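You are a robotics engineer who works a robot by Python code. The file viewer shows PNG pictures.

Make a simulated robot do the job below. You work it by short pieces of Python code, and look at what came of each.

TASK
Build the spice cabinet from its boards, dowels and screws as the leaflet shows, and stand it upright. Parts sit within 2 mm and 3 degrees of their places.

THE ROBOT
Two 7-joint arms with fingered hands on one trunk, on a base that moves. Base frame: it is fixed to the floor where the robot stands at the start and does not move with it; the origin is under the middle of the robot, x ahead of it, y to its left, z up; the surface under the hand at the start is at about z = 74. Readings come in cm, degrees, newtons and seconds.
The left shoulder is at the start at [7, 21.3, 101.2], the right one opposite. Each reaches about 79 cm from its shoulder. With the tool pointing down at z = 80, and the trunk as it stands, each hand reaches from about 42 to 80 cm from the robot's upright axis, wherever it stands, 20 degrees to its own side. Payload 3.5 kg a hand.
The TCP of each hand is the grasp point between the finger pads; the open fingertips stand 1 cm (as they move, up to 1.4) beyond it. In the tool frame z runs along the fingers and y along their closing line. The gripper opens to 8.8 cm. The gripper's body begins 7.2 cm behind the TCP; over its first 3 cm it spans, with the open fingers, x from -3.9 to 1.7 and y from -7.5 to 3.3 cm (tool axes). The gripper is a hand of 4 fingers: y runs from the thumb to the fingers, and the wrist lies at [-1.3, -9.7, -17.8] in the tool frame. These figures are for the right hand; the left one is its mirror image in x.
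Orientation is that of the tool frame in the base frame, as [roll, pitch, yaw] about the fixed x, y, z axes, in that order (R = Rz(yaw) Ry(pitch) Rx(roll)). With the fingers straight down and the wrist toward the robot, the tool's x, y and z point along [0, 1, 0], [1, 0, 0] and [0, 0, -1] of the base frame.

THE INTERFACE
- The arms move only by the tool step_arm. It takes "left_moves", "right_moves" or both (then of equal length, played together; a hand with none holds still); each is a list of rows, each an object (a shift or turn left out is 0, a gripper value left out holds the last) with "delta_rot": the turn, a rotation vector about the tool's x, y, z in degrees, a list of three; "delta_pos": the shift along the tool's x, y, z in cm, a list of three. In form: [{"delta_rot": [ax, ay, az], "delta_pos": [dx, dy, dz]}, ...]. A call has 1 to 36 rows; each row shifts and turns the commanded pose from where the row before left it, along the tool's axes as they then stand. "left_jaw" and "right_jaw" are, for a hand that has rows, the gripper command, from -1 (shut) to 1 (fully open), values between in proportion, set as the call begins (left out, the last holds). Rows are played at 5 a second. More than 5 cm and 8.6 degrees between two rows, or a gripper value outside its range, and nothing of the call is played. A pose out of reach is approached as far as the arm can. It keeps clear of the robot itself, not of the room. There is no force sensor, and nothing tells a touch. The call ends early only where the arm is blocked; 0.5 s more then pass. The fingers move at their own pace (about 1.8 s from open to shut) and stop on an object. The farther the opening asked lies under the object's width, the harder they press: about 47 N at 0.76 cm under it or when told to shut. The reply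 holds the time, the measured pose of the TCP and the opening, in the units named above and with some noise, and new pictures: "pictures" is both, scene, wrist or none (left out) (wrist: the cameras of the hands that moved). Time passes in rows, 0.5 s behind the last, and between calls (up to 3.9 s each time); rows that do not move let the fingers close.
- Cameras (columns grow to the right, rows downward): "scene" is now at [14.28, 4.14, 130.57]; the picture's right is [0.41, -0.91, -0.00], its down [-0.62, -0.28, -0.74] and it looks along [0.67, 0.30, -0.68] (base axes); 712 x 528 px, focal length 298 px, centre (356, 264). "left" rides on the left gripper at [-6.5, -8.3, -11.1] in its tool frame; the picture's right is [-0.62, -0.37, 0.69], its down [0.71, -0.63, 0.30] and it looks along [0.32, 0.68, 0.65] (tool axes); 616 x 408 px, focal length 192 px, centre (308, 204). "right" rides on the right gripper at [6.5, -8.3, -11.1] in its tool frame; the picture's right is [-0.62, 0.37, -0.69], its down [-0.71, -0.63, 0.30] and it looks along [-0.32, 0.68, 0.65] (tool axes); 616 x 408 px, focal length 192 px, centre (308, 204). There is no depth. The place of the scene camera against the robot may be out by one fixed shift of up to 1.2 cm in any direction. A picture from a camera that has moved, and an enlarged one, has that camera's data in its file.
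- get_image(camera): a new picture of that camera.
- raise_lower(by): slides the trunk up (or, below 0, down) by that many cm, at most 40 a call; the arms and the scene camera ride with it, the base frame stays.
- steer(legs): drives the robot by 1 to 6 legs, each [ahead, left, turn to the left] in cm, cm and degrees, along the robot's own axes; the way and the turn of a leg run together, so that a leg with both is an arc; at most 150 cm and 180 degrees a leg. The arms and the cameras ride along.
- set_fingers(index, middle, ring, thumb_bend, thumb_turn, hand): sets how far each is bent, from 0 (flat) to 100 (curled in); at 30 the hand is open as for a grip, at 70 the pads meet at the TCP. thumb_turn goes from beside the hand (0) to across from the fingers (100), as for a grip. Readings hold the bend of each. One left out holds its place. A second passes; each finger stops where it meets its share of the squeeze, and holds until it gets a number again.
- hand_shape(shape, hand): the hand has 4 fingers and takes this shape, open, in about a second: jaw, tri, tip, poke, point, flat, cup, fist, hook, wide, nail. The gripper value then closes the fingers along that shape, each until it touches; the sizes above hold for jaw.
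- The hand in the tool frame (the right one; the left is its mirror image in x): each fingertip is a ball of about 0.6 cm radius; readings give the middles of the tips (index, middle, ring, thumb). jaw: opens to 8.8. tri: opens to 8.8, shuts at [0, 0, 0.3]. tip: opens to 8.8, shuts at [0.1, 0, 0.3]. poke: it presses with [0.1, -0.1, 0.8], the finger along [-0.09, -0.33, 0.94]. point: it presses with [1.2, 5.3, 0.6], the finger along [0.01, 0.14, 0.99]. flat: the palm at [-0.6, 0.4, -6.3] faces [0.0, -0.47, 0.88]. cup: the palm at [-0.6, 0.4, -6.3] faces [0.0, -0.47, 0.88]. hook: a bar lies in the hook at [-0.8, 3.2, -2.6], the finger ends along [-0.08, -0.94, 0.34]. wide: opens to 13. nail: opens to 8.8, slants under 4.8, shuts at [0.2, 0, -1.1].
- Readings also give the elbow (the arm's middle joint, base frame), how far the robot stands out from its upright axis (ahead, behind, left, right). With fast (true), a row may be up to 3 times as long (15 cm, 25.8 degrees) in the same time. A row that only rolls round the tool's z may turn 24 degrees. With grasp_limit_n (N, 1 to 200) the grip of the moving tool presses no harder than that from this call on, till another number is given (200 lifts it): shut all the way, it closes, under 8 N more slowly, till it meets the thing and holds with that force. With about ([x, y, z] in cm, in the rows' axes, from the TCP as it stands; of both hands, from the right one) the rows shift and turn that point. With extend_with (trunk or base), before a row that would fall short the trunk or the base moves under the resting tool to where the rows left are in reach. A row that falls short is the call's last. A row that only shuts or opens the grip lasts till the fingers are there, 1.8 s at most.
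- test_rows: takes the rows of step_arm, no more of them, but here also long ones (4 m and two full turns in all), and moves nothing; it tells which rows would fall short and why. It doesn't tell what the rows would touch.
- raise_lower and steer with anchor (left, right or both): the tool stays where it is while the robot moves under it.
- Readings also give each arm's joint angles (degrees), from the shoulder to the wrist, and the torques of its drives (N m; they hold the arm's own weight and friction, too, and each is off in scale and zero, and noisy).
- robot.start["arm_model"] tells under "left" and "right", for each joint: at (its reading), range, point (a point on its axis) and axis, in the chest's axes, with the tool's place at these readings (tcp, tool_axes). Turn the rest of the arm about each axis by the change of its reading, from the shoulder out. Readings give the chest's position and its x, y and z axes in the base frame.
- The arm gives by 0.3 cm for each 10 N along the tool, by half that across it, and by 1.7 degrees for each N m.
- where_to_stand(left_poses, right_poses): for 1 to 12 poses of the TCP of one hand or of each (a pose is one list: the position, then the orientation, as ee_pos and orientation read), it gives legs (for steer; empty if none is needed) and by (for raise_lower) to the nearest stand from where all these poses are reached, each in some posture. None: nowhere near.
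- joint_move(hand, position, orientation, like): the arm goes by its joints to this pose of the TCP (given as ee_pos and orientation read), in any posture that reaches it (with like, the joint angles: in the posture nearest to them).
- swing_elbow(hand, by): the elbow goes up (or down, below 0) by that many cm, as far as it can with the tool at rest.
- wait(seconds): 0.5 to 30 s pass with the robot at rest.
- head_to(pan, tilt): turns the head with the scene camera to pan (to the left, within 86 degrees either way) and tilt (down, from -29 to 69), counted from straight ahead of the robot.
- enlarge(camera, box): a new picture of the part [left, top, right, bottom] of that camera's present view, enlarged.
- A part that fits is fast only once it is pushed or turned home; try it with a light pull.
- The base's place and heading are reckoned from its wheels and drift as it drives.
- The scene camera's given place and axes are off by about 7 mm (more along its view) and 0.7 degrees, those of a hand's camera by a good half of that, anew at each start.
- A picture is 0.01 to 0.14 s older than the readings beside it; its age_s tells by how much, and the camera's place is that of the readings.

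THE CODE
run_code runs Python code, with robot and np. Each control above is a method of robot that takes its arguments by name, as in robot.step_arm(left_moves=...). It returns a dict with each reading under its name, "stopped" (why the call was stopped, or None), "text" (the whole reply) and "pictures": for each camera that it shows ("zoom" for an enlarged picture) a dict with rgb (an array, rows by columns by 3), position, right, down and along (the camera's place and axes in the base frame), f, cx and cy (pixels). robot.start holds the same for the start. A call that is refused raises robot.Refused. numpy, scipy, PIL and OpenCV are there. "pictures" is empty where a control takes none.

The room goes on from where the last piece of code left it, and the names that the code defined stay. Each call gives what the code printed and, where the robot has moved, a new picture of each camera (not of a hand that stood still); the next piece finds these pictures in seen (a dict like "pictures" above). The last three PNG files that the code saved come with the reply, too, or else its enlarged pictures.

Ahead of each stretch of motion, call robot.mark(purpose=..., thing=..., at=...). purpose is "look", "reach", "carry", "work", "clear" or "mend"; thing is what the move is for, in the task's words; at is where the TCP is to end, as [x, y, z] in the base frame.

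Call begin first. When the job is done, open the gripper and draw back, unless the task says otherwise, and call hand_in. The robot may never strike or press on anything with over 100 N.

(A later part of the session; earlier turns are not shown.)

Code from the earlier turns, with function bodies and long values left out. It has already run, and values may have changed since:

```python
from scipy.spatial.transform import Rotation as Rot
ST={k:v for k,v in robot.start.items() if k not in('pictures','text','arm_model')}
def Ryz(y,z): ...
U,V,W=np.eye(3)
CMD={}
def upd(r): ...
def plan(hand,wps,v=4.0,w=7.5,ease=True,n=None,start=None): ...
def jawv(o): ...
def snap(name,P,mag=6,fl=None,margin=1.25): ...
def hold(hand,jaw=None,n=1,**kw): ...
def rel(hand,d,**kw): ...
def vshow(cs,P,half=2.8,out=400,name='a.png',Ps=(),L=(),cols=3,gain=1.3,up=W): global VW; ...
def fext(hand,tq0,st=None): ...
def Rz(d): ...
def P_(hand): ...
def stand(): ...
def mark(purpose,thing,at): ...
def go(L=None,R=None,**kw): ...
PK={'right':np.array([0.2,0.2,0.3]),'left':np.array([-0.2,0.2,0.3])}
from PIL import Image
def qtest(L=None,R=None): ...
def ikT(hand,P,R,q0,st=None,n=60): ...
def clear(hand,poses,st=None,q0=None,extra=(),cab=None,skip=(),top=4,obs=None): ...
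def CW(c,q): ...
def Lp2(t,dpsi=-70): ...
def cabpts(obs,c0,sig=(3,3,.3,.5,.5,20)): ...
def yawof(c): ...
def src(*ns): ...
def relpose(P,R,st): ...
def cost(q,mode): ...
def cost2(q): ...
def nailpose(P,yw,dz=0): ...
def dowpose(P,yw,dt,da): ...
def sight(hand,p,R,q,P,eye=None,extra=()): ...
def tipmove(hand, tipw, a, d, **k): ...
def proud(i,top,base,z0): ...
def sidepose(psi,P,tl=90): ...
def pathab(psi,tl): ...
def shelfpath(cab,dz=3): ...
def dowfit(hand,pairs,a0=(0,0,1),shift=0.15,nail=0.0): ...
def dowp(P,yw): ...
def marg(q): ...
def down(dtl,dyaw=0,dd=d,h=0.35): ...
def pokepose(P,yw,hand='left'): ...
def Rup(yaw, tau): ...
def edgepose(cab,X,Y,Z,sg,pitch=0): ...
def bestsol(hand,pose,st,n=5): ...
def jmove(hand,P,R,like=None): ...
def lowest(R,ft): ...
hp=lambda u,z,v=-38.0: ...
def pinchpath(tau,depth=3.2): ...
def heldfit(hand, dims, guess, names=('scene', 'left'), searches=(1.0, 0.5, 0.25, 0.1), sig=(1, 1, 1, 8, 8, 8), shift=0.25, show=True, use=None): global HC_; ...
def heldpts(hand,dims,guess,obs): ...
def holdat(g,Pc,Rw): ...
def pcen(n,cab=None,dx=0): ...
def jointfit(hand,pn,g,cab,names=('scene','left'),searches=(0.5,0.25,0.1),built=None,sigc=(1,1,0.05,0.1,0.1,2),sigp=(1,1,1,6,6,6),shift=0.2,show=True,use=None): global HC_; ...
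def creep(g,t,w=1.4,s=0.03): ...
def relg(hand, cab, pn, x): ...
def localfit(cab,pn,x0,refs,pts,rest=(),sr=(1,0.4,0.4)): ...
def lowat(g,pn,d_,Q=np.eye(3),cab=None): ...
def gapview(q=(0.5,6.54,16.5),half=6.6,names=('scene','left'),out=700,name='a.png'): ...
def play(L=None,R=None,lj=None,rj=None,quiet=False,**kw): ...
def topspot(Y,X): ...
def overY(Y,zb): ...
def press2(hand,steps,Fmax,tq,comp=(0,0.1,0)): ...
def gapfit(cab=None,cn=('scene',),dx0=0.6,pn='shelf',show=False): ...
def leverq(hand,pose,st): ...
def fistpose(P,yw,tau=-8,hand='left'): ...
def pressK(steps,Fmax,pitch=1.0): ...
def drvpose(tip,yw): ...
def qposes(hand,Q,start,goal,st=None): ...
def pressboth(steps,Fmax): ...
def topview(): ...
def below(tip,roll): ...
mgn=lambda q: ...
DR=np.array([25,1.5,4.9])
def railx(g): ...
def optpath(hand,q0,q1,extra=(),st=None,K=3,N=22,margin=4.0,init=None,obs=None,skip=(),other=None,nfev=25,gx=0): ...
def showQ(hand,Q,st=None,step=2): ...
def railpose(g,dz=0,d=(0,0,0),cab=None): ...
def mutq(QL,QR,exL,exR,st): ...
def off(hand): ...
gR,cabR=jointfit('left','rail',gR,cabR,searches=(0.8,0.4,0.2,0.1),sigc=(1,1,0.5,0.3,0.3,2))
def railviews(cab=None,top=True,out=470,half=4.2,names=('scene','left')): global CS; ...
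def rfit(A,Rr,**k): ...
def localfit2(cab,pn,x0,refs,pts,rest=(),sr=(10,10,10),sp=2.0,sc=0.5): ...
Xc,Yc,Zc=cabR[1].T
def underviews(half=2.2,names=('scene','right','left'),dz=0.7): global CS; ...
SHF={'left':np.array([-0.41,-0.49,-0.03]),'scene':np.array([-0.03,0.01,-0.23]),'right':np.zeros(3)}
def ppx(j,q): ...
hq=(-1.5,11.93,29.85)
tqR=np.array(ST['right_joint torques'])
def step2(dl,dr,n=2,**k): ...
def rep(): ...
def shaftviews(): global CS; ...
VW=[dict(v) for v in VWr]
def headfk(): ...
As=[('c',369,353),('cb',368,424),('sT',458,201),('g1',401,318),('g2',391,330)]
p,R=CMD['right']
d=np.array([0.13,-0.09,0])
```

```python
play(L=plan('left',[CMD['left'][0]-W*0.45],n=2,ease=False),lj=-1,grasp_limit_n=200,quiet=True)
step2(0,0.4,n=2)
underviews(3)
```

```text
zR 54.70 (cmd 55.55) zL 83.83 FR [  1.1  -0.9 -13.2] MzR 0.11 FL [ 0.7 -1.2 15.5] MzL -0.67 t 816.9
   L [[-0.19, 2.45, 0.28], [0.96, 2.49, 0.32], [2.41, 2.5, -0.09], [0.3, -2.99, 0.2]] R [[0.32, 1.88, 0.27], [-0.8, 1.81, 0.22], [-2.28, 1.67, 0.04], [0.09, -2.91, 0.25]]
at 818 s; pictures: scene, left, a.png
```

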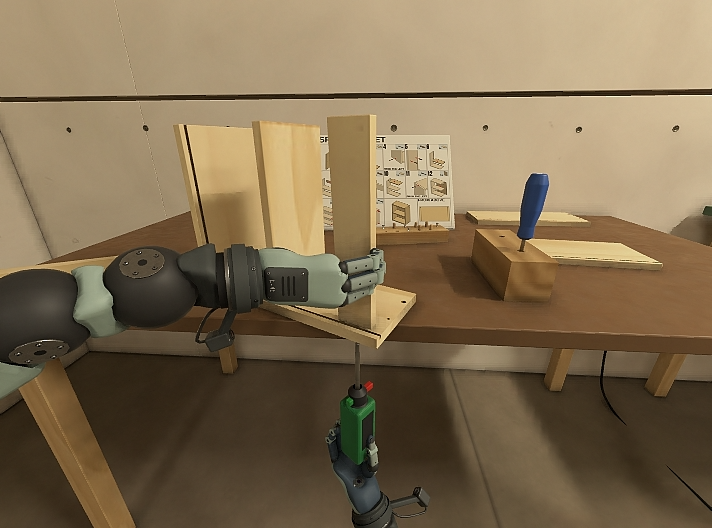

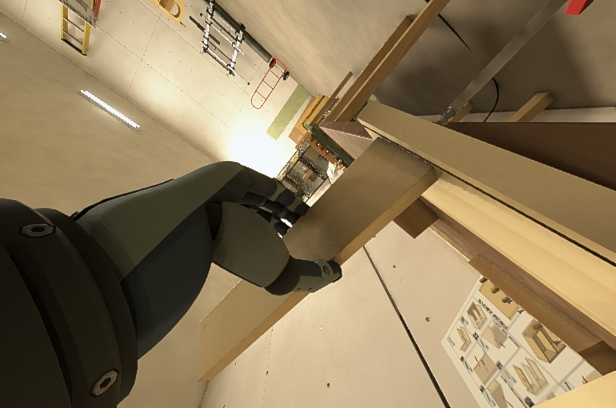

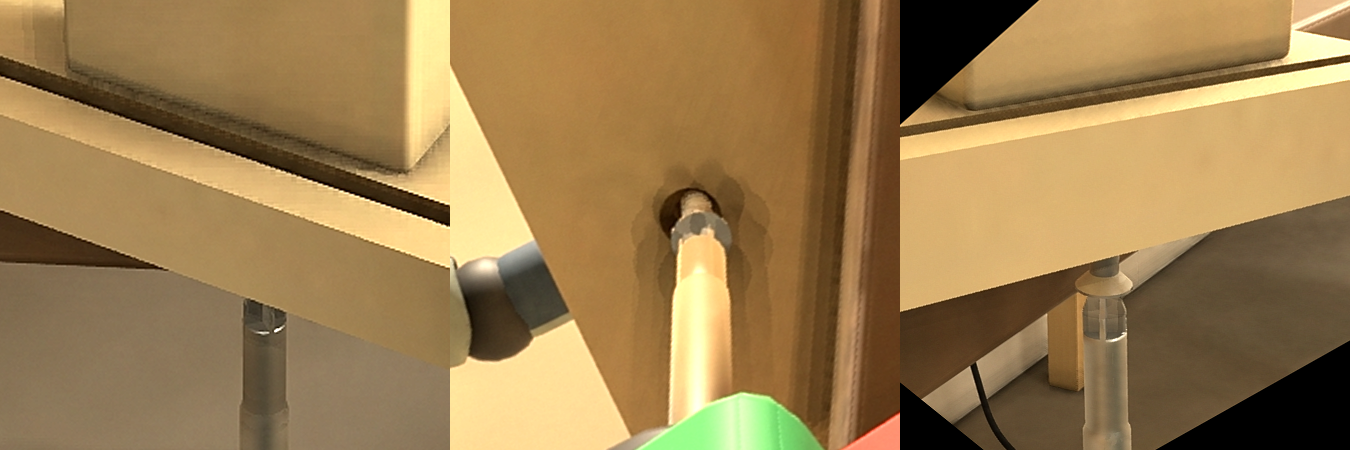

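```python
for i in range(3):
    step2(-0.2,0.35,n=2)
    if fext('right',tqR)[2]<-19: break
underviews(3)
```

```text
zR 55.18 (cmd 55.90) zL 83.71 FR [  0.2  -2.1 -16. ] MzR 0.13 FL [-0.8 -1.  16.7] MzL -0.03 t 822.7
   L [[-0.61, 2.5, 0.26], [1.2, 2.51, 0.26], [2.41, 2.5, -0.09], [0.06, -3.1, 0.27]] R [[0.58, 1.85, 0.3], [-0.71, 1.8, 0.26], [-2.31, 1.78, -0.08], [0.22, -2.9, 0.22]]
zR 55.48 (cmd 56.25) zL 83.47 FR [  1.3  -1.4 -18.5] MzR -0.22 FL [-1.6  0.2 16.2] MzL -0.13 t 823.7
   L [[-0.17, 2.5, 0.28], [0.98, 2.47, 0.42], [2.46, 2.66, 0.0], [0.53, -3.01, 0.18]] R [[0.58, 1.85, 0.3], [-0.75, 1.9, 0.22], [-2.31, 1.78, -0.08], [0.14, -2.91, 0.22]]
zR 55.76 (cmd 56.60) zL 83.43 FR [  0.6  -1.9 -19.9] MzR -0.10 FL [-1.3 -1.7 16.9] MzL -0.12 t 824.6
   L [[-0.17, 2.5, 0.28], [1.15, 2.44, 0.3], [2.46, 2.66, 0.0], [0.69, -3.08, 0.09]] R [[0.58, 1.85, 0.3], [-0.75, 1.9, 0.22], [-2.26, 1.93, -0.09], [0.01, -2.94, 0.2]]
at 826 s; pictures: scene, right, left, a.png
```

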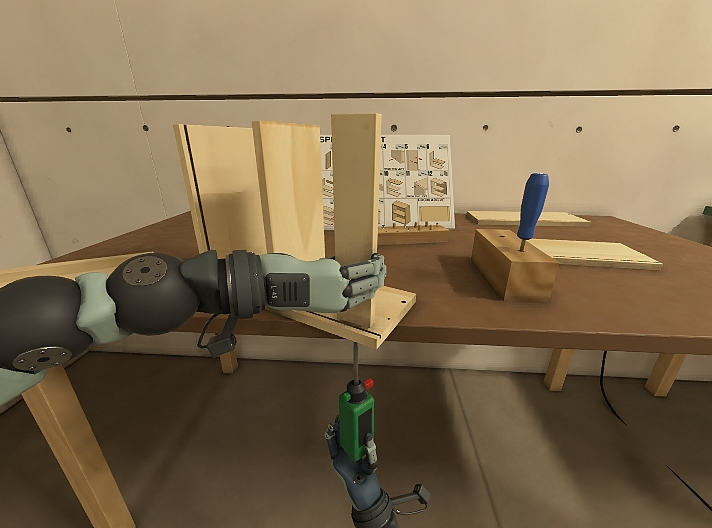

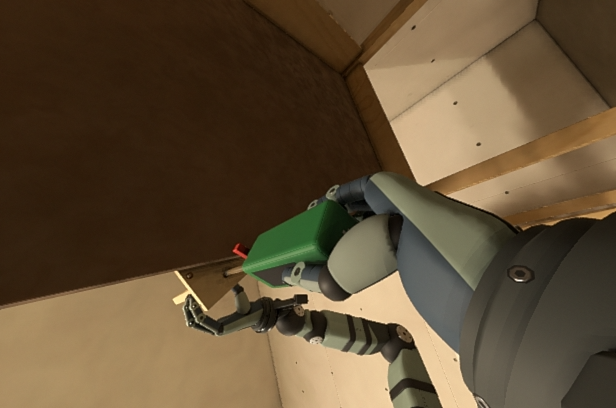

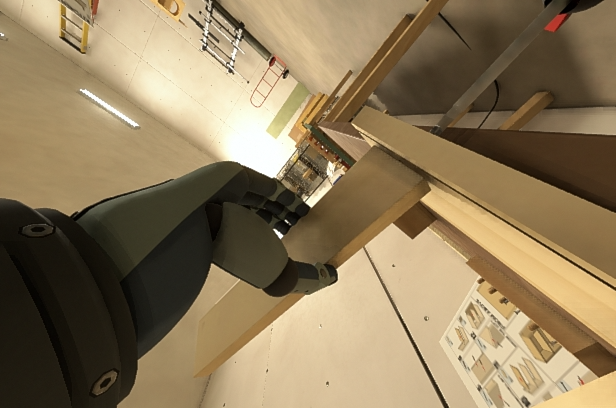

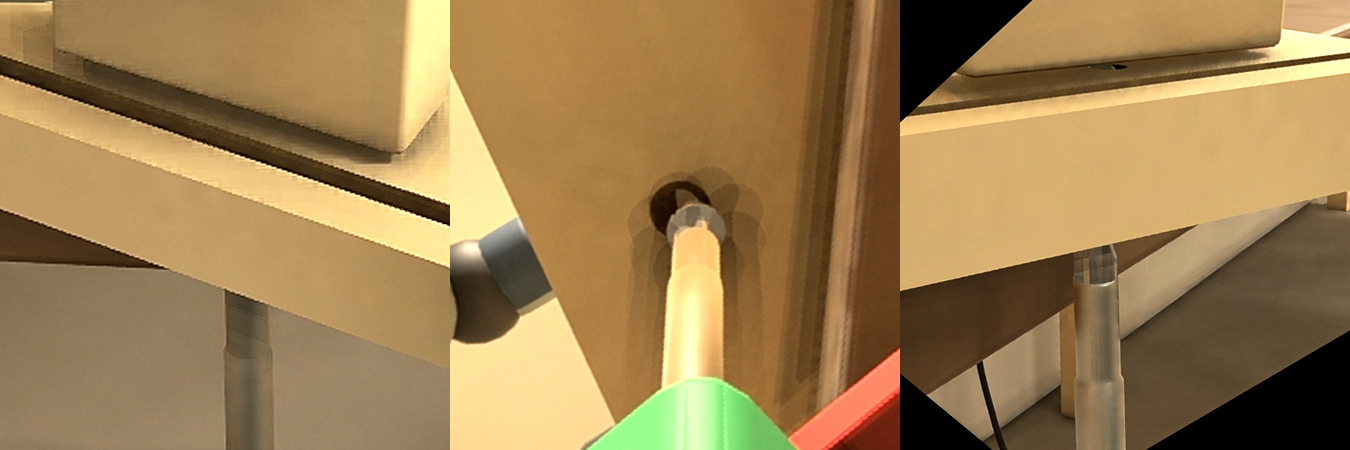

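```python
step2(0.0,-0.85)
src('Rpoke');print(PK)
qa=np.array(ST['left_joint angles']);topc=CW(cabR,(25,11.93,29.85))+[0.4,0.5,0.2]
for yw in (-120,-90,-60,-30,0,30):
    ps=pokepose(topc,yw);q,e=ikT('left',*ps,qa);print('poke',yw,bestsol('left',ps,stand()),'near',q.round(),round(e,2))
for pit in (0,15,30,45,60,75,90):
    Rn=Ryz(Zc,-Yc*np.cos(np.radians(pit))-W*np.sin(np.radians(pit)));ps=(topc-W*3,Rn);q,e=ikT('left',*ps,qa);print('pitch',pit,bestsol('left',ps,stand()),'near',q.round(),round(e,2))
underviews(3)
```

```text
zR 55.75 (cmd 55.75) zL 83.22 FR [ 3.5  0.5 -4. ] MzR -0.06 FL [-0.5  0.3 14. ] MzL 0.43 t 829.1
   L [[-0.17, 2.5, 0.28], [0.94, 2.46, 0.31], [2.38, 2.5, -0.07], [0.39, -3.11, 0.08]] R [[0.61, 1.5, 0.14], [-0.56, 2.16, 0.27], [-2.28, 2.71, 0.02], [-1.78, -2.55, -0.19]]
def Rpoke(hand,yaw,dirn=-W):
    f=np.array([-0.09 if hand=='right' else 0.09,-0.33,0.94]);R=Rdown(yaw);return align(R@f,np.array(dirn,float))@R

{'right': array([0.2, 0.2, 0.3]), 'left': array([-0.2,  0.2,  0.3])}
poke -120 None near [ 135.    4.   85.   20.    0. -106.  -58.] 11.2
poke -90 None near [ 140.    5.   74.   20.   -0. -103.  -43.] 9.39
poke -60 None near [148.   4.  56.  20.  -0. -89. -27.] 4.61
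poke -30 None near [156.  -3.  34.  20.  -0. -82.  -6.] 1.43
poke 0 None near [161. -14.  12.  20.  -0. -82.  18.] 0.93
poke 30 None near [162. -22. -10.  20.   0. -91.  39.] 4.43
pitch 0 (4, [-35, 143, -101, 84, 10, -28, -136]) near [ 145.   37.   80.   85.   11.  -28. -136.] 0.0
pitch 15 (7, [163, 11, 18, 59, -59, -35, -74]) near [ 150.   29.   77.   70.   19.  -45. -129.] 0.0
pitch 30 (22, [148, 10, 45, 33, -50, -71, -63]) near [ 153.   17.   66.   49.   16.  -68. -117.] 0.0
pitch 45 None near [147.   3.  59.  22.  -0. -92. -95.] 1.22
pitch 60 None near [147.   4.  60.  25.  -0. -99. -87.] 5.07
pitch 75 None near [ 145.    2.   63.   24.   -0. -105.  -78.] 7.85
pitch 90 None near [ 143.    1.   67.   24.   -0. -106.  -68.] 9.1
at 829 s; pictures: scene, a.png
```

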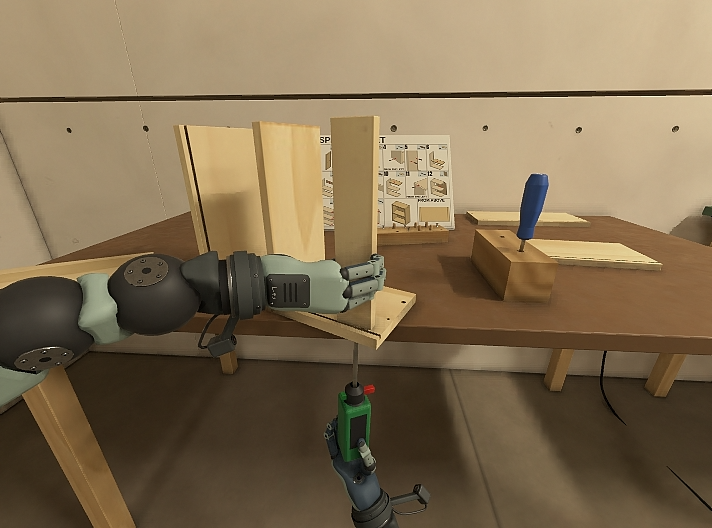

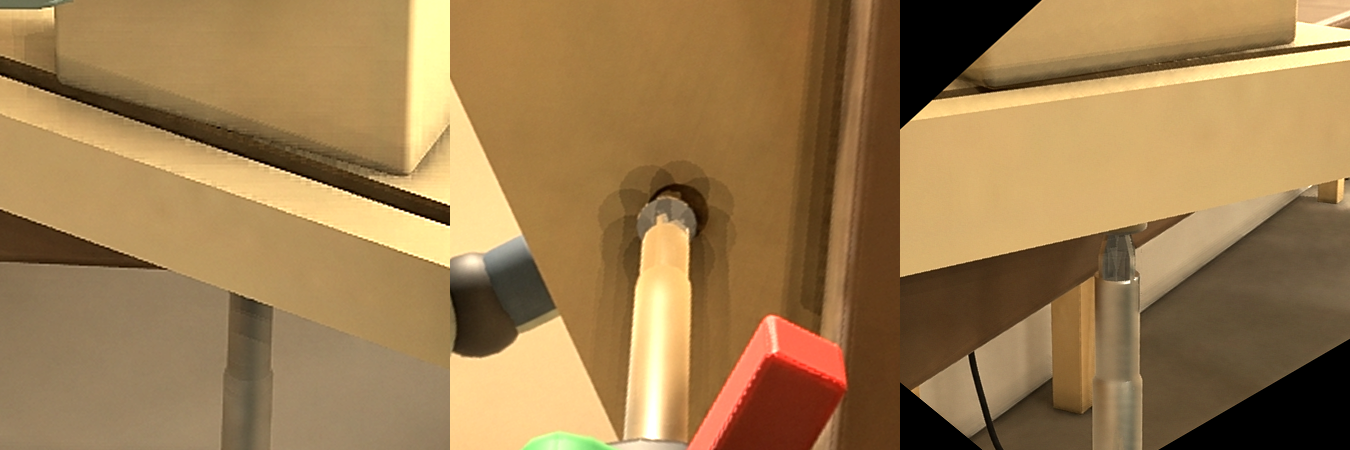

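```python
mark('mend','rail',topc)
step2(0.85,-0.35)
p,R=P_('left');axw=p+R@np.array([0,-0.25,0.2]);print('rail axis in left FK frame',axw,CW(cabR,(8,11.93,29.85))-SHF['left'])
hold('left',jaw=jawv(7.0))
railviews()
```

```text
zR 55.12 (cmd 55.40) zL 83.44 FR [ 0.1 -1.2 -0.8] MzR 0.27 FL [-0.  -0.2  4.1] MzL 0.03 t 830.0
   L [[-0.17, 2.5, 0.28], [0.7, 2.55, 0.34], [2.38, 2.5, -0.07], [0.17, -3.13, 0.13]] R [[0.53, 1.62, 0.27], [-0.56, 2.14, 0.34], [-2.28, 2.71, 0.02], [-1.85, -2.52, -0.26]]
rail axis in left FK frame [49.29 12.64 83.44] [49.74 12.73 83.52]
left at [49.09 12.58 83.1 ] dev [-0.21  0.11 -0.11] rot [ 0.2 -0.1  0.2] open 7.12 q [123, 48, 96, 108, 21, -13, -149]
at 831 s; pictures: scene, right, left, a.png
```

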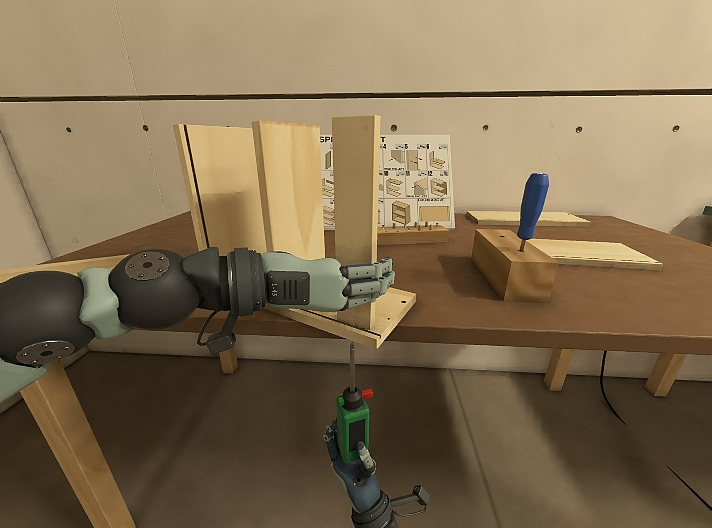

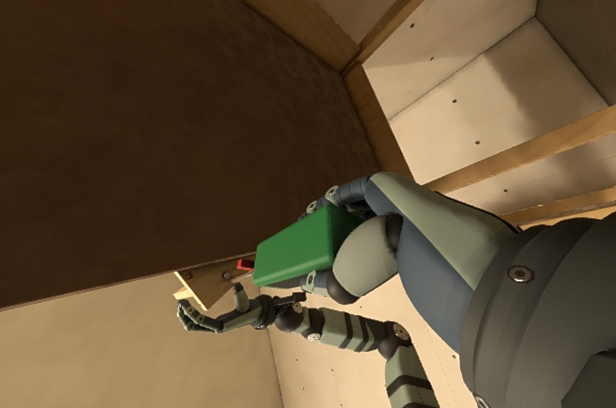

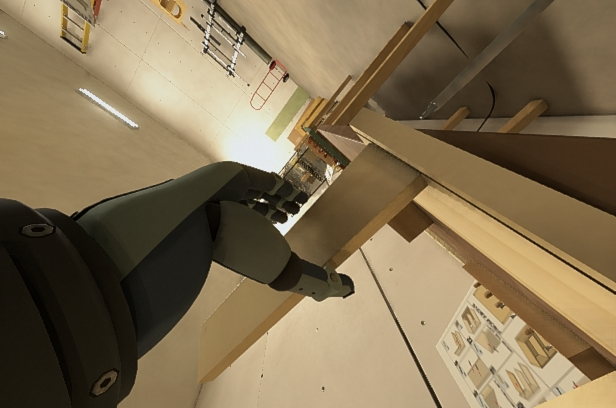

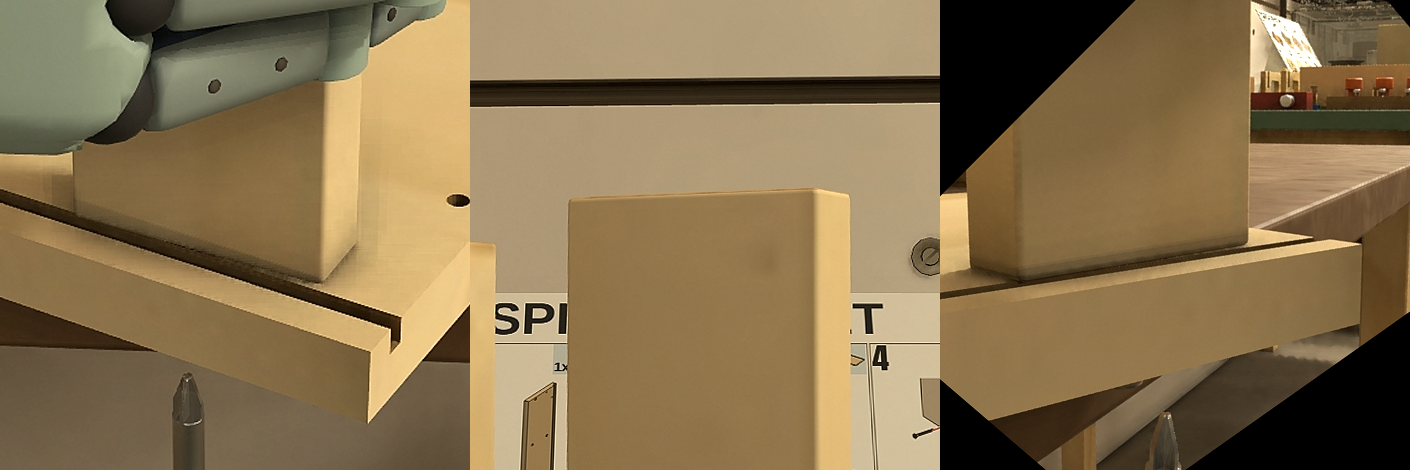

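```python
axw=np.array([49.45,12.68,0])
Rh=Rz(-5)@Ryz(Zc,-Yc)
Ppre=axw+Yc*4.0+Zc*1.0+W*99.2
Lw=plan('left',[(CMD['left'][0]+Yc*3.5+W*4,None),(Ppre-off('left'),Rh)],v=3.5);clear('left',Lw,cab=cabR)
go(L=Lw)
upd(robot.hand_shape(shape='hook',hand='left'));print(ST['left_fingertips'],ST['left_bend'],ST['left_opening'])
p,R=P_('left');c=p+R@np.array([0,0,-3.])
CS=[snap(n,np.array([c-W*7,c+W*7,c+V*7,c-V*7])) for n in ('scene','left')];vshow(CS,c,half=8,out=650)
```

```text
left ikerr 0.0 [(7.0, 'A', 'hand', 0), (9.6, 'shelf', 'palm', 0), (10.4, 'table', 'cam', 0), (19.7, 'bench', 'elbow', 0)] q [147, 41, 84, 86, 12, -33, -134]
left at [45.28 13.13 99.34] dev [-0.34 -0.2   0.03] rot [ 0.3 -0.1  0.1] open 7.13 q [138, 39, 100, 85, 27, -31, -143]
[[-0.79, 2.78, -1.24], [0.91, 3.34, -0.83], [2.39, 2.84, -1.09], [-4.0, 4.15, -3.61]] [59.0, 51.0, 54.0, 77.0, 16.0] 3.98
at 835 s; pictures: scene, left, a.png
```

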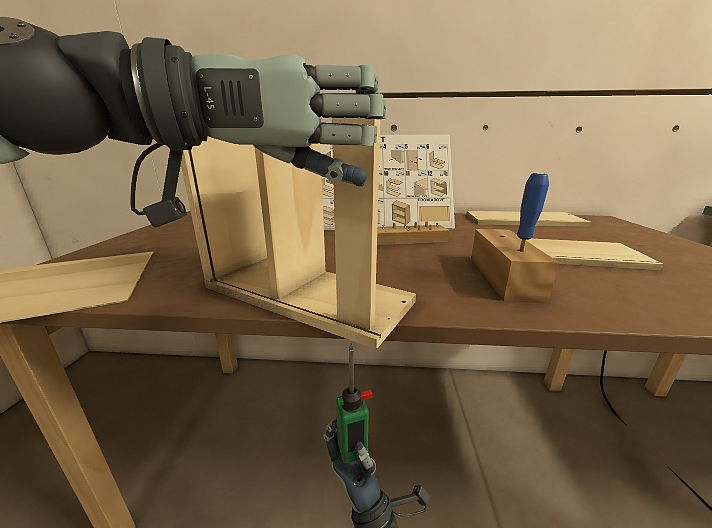

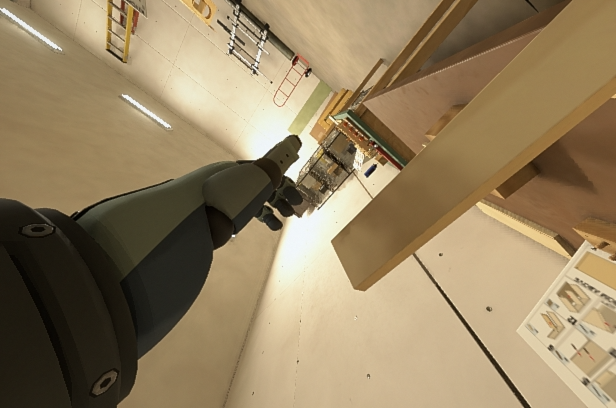

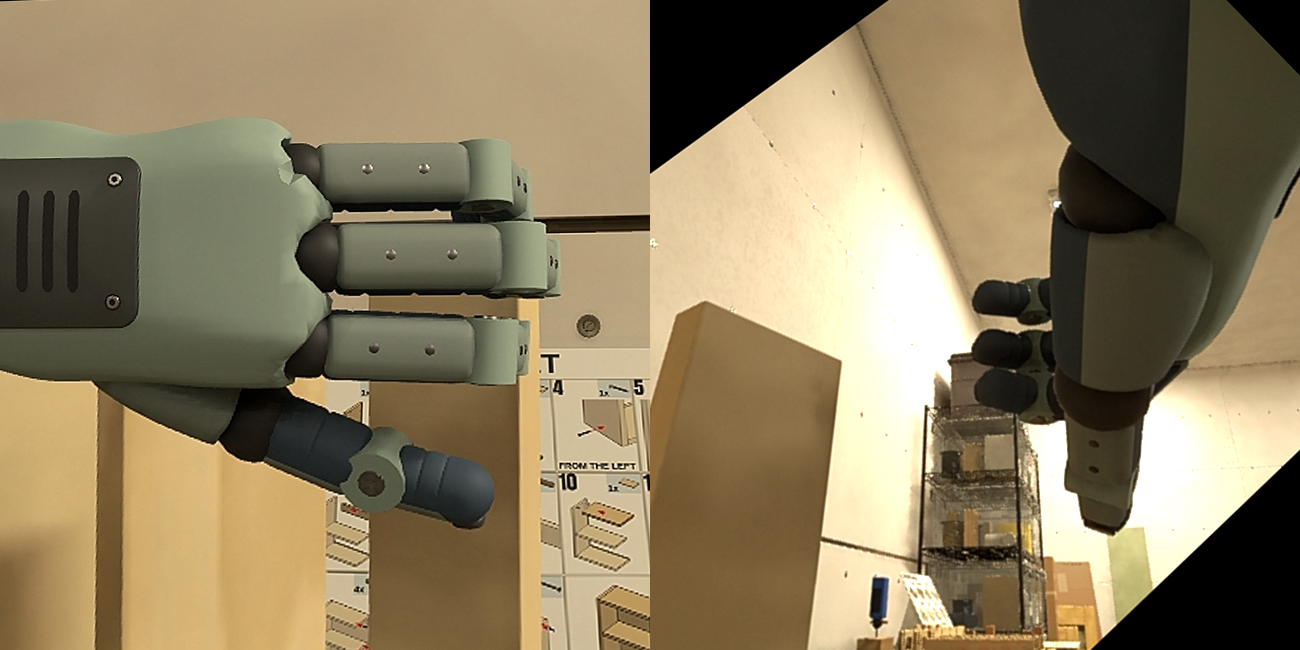

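```python
tv=np.array([0,0.88,0.47]);nv=np.array([0,-0.47,0.88]);PC=np.array([0,0.4,-6.3])
def hookpose(topc,ang_=20,pit=8,t=1.6,n=0.35,x=1.15,tw=0):
    w=np.array([0,np.cos(np.radians(ang_)),np.sin(np.radians(ang_))]);f=np.array([0,-w[2],w[1]])
    Xp=np.cos(np.radians(pit))*U-np.sin(np.radians(pit))*f;Rt=np.c_[Xp,np.cross(w,Xp),w]
    Rw=Rz(tw)@cabR[1];R=Rw@Rt.T;corner=topc+Rw[:,1]*0.75+Rw[:,2]*2.45
    return corner-R@(PC+tv*t+nv*n+U*x),R
# rail top seen by the left camera
p,R=P_('left');Rw=Rz(3)@cabR[1];c0=np.array([49.55,12.75,88.0])
gL_=heldfit('left',DR,(R.T@(c0-p),R.T@Rw),names=('left',),shift=0,searches=(0.8,0.4,0.2,0.1))
Rw=R@gL_[1];topL=p+R@gL_[0]+Rw[:,0]*12.5;print('top (left cam)',topL,np.degrees(Rot.from_matrix(cabR[1].T@Rw).as_rotvec()).round(1))
qa=np.array(ST['left_joint angles'])
for a_,pi in ((20,8),(20,0),(15,8),(25,8)):
    ps=hookpose(topL,a_,pi);print(a_,pi,ps[0],qtest(L=plan('left',[ps])));clear('left',[ps],cab=cabR)
```

```text
fit [49.61 12.95 88.    0.33  0.37 -0.12] n 21 inl 21 edges 4 sd [0.36 0.25 0.09 1.45 1.67 1.9 ] shift 
in hand [-11.34  -1.93   3.87] [-0.1 -0.5  0.1]
top (left cam) [ 49.7   12.88 100.5 ] [ 2.9 -0.2 -0.5]
20 8 [52.68  8.54 98.6 ] (True, 'every row is in reach ')
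left ikerr 0.0 [(2.4, 'shelf', 'palm2', 0), (11.4, 'bot', 'wrist', 0), (15.5, 'A', 'cam', 0), (17.1, 'table', 'cam', 0)] q [134, 18, 88, 47, 7, -62, -136]
20 0 [52.87  8.45 99.35] (True, 'every row is in reach ')
left ikerr 0.0 [(1.8, 'shelf', 'cam', 0), (11.3, 'bot', 'wrist', 0), (15.1, 'A', 'cam', 0), (16.6, 'table', 'cam', 0)] q [132, 21, 88, 52, 1, -56, -139]
15 8 [52.88  8.97 98.6 ] (True, 'every row is in reach ')
left ikerr 0.0 [(3.2, 'shelf', 'cam', 0), (12.6, 'bot', 'wrist', 0), (15.8, 'A', 'cam', 0), (17.4, 'table', 'cam', 0)] q [136, 20, 87, 52, 10, -55, -137]
25 8 [52.44  8.12 98.6 ] (True, 'every row is in reach ')
left ikerr 0.0 [(1.5, 'shelf', 'wrist', 0), (10.3, 'bot', 'wrist', 0), (15.3, 'A', 'cam', 0), (16.8, 'table', 'cam', 0)] q [131, 15, 90, 41, 4, -68, -135]
at 835 s; pictures: scene, a.png
```

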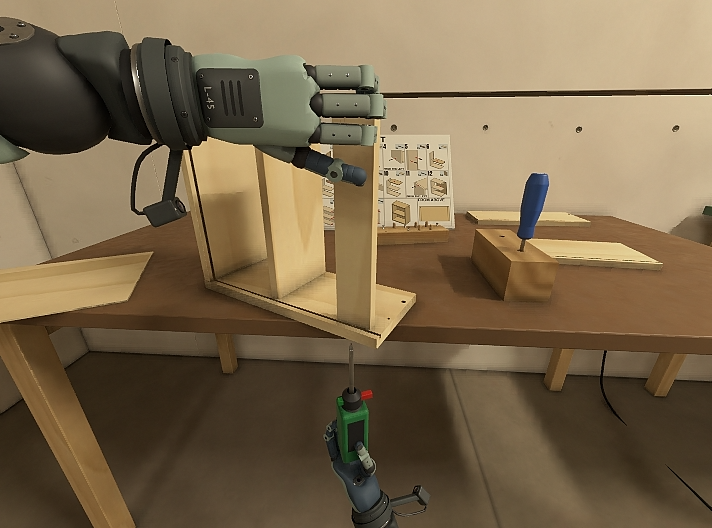

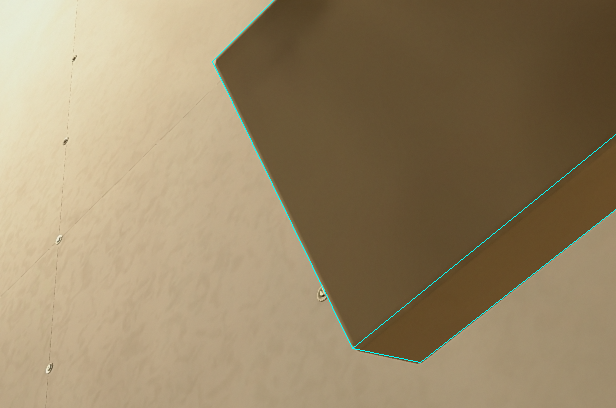

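```python
topT=topL+Zc*0.3
hp=hookpose(topT,20,7);o_=off('left')
Lw=plan('left',[(hp[0]+Yc*4.5-o_,hp[1]),(hp[0]+Yc*1.0-o_,hp[1])],v=2.2,w=6);clear('left',Lw,cab=cabR)
tqL0=np.array(ST['left_joint torques'])
go(L=Lw)
def topviews(half=5.5):
    global CS
    c=topT-W*1.0;CS=[snap(n,np.array([c-W*half,c+W*half,c+V*half,c-V*half,c+U*half,c-U*half])) for n in ('scene','left')];vshow(CS,c,half=half,out=650,gain=1.5)
topviews();print(ST['left_fingertips'])
```

```text
left ikerr 0.0 [(2.8, 'shelf', 'cam', 5), (11.7, 'bot', 'wrist', 5), (15.5, 'A', 'cam', 5), (17.1, 'table', 'cam', 5)] q [136, 19, 74, 49, -20, -59, -116]
left at [51.64  8.63 98.55] dev [-0.38 -0.24 -0.12] rot [ 0.1 -0.1  0. ] open 3.99 q [133, 19, 95, 50, 19, -58, -146]
[[-0.68, 2.7, -1.3], [0.92, 3.11, -0.86], [2.39, 2.63, -1.38], [-4.12, 3.99, -3.52]]
at 836 s; pictures: scene, left, a.png
```

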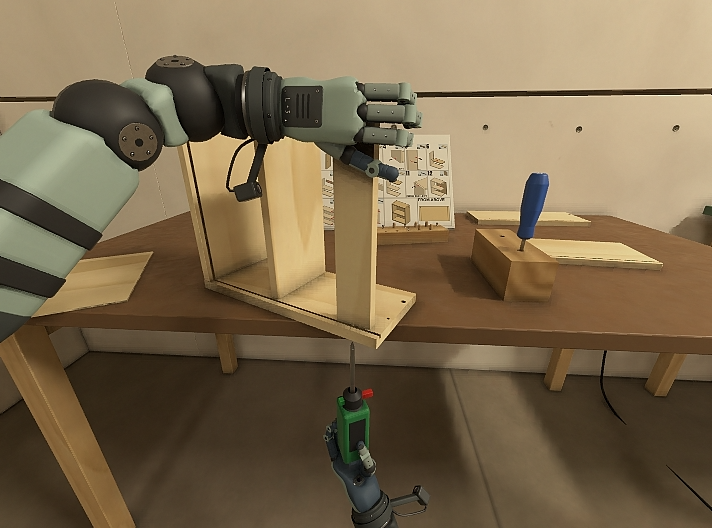

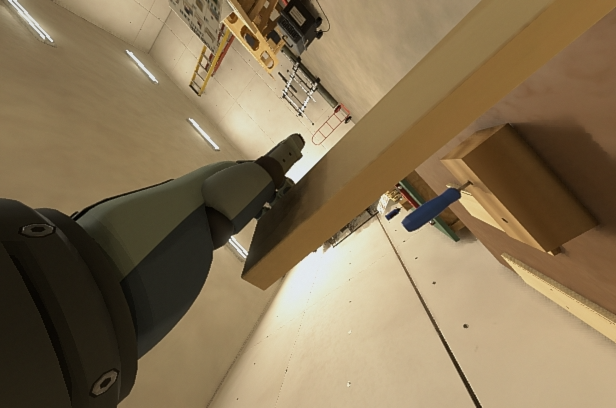

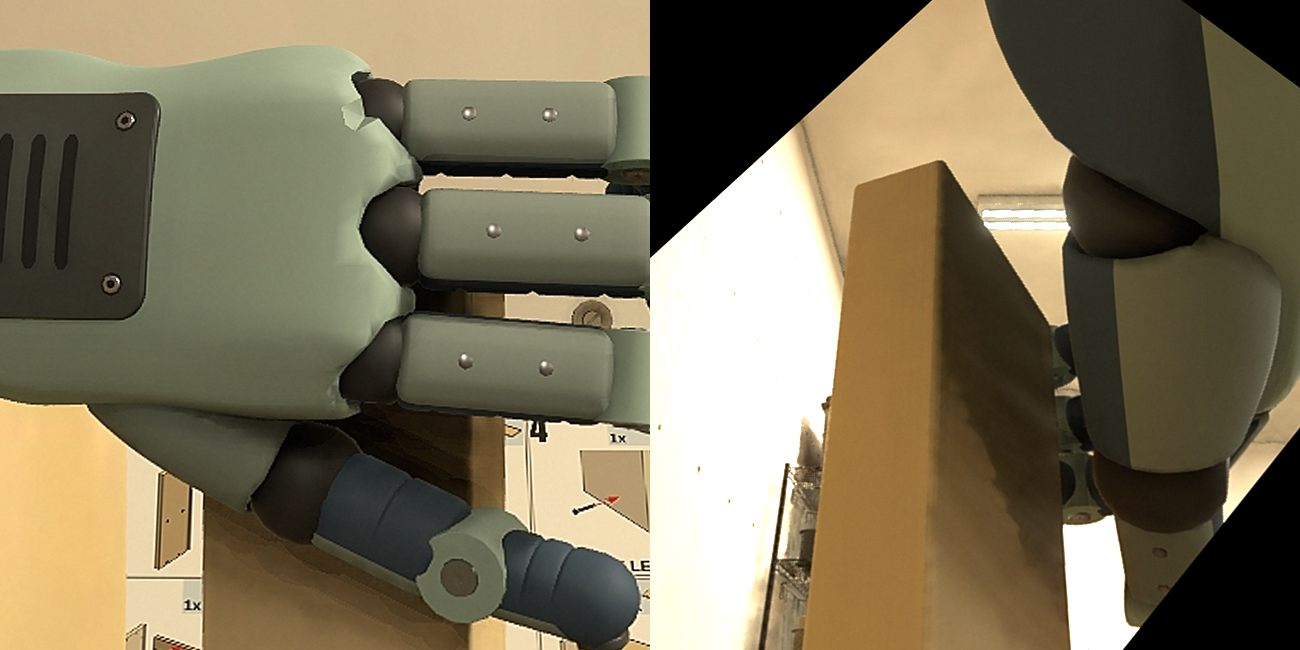

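```python
rel('left',-Yc*1.15+Zc*0.4,v=0.8);tqL=np.array(ST['left_joint torques'])
hold('left',jaw=-1,grasp_limit_n=200)
print(ST['left_fingertips'],ST['left_bend'],fext('left',tqL))
railviews();Image.open('a.png').save('b.png');VWr,CSr=VW,CS
topviews()
```

```text
left at [52.51  7.95 98.6 ] dev [-0.38 -0.07 -0.07] rot [ 0.1 -0.1  0. ] open 3.99 q [133, 16, 94, 46, 18, -60, -146]
left at [52.48  7.98 98.61] dev [-0.41 -0.04 -0.06] rot [-0.  -0.1  0.1] open 0.81 q [133, 16, 94, 46, 18, -60, -146]
[[-0.49, 0.54, -3.43], [0.77, 0.37, -3.8], [2.25, 0.03, -4.2], [-4.14, 4.09, -3.54]] [86.0, 91.0, 91.0, 78.0, 13.0] [ 0.    0.63 -0.2 ]
at 839 s; pictures: scene, left, b.png, a.png
```

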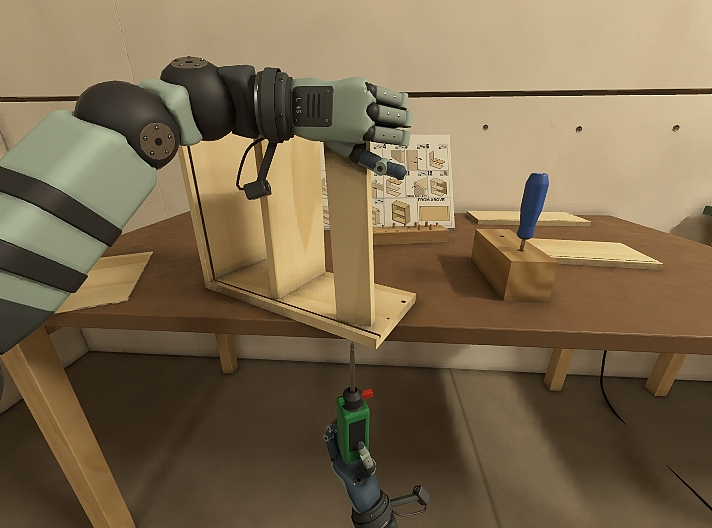

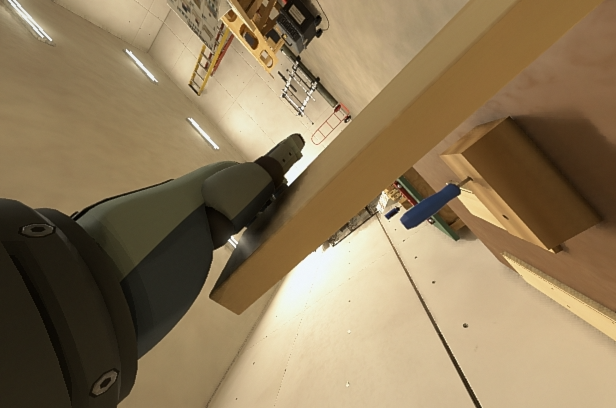

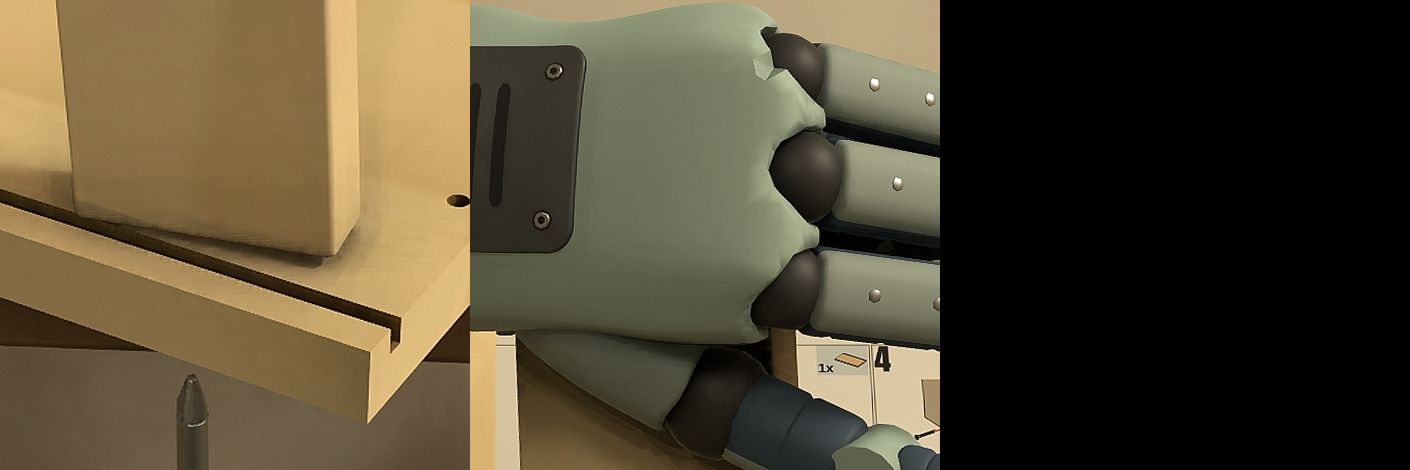

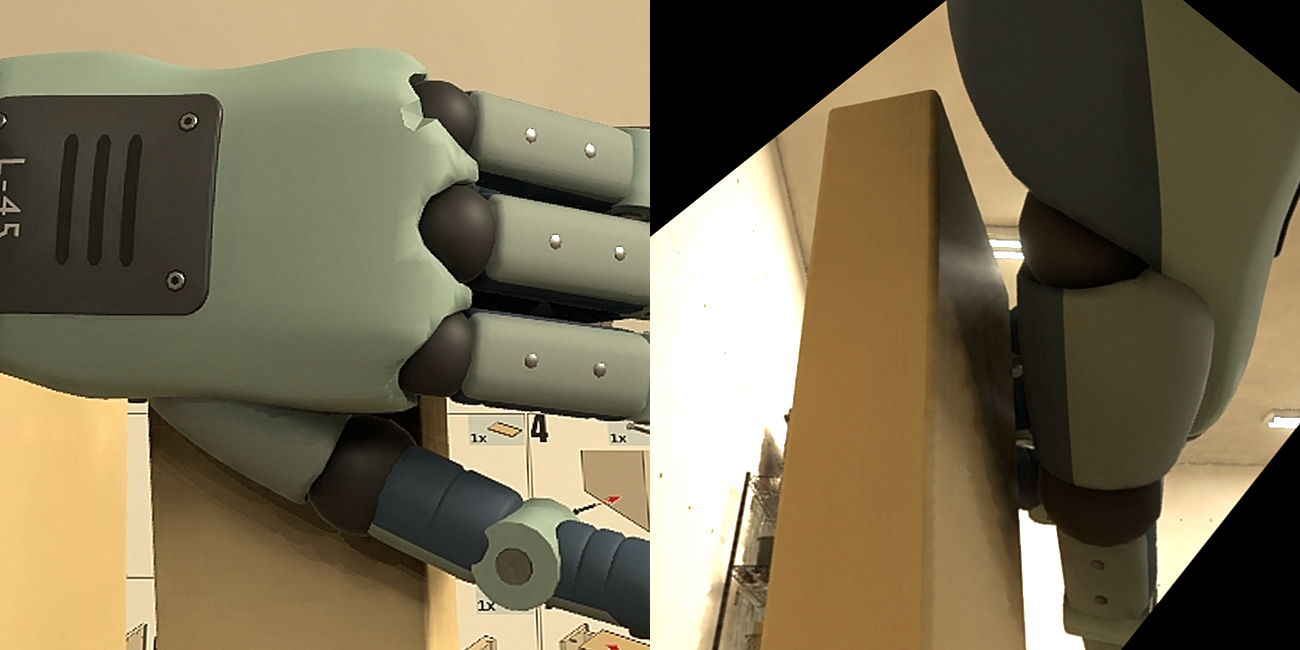

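```python
r=upd(robot.set_fingers(index=68,middle=68,ring=68,thumb_turn=0,hand='left'));print(ST['left_fingertips'],ST['left_bend'])
def tn(): 
    F=np.array(ST['left_fingertips'])-PC;print('x,t,n',np.c_[F[:,0],F@tv,F@nv].round(2).tolist(),ST['left_bend'])
tn()
railviews(top=False);Image.open('a.png').save('b.png');VWr,CSr=VW,CS
topviews()
```

```text
[[-0.4, -0.9, -1.89], [0.75, -0.09, -1.27], [2.15, -0.3, -1.72], [-3.92, 4.54, -4.01]] [83.0, 78.0, 78.0, 77.0, 11.0]
x,t,n [[-0.4, 0.93, 4.49], [0.75, 1.93, 4.66], [2.15, 1.54, 4.36], [-3.92, 4.72, 0.07]] [83.0, 78.0, 78.0, 77.0, 11.0]
at 841 s; pictures: scene, left, b.png, a.png
```

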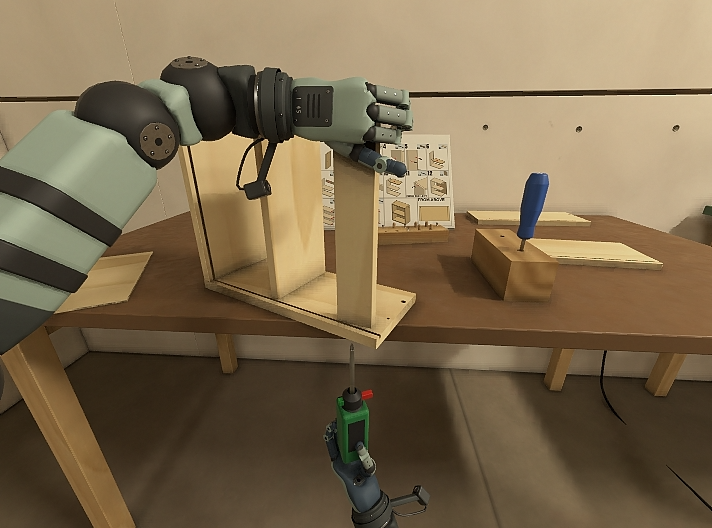

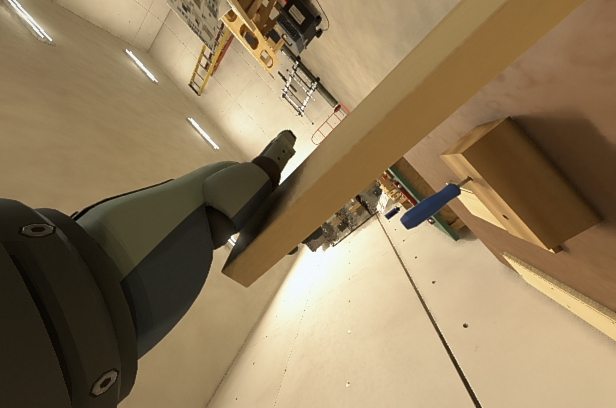

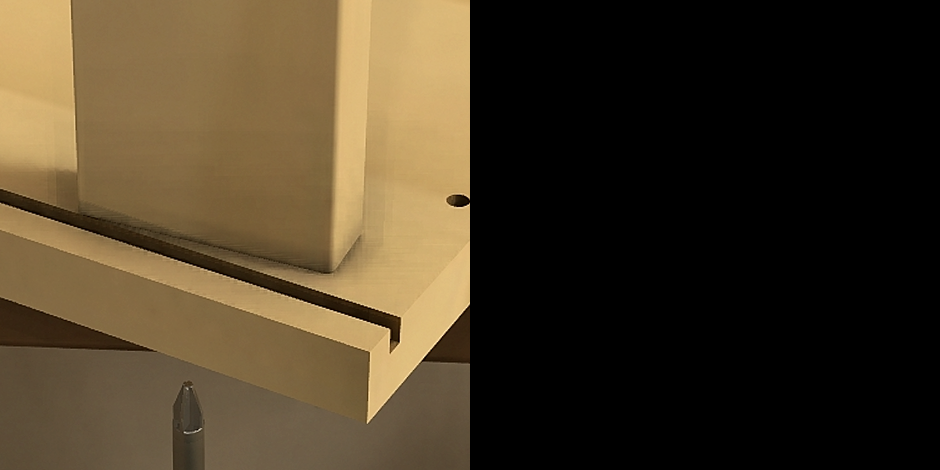

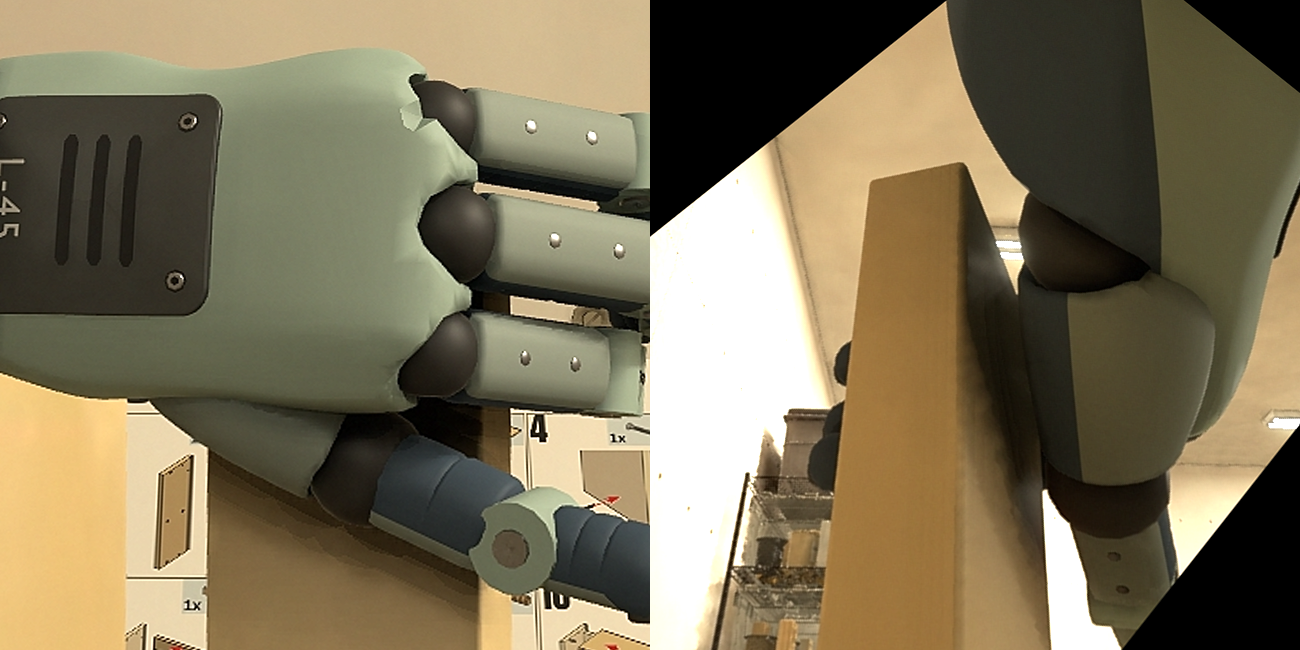

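```python
r=upd(robot.set_fingers(index=100,middle=100,ring=100,hand='left'));tn();print(fext('left',tqL))
railviews(top=False);Image.open('a.png').save('b.png');VWr,CSr=VW,CS
topviews()
```

```text
x,t,n [[-0.37, -0.24, 3.69], [0.79, -0.38, 3.3], [1.92, -0.85, 3.02], [-3.92, 4.72, 0.07]] [90.0, 92.0, 92.0, 77.0, 11.0]
[ 0.02  0.55 -0.13]
at 842 s; pictures: scene, b.png, a.png
```

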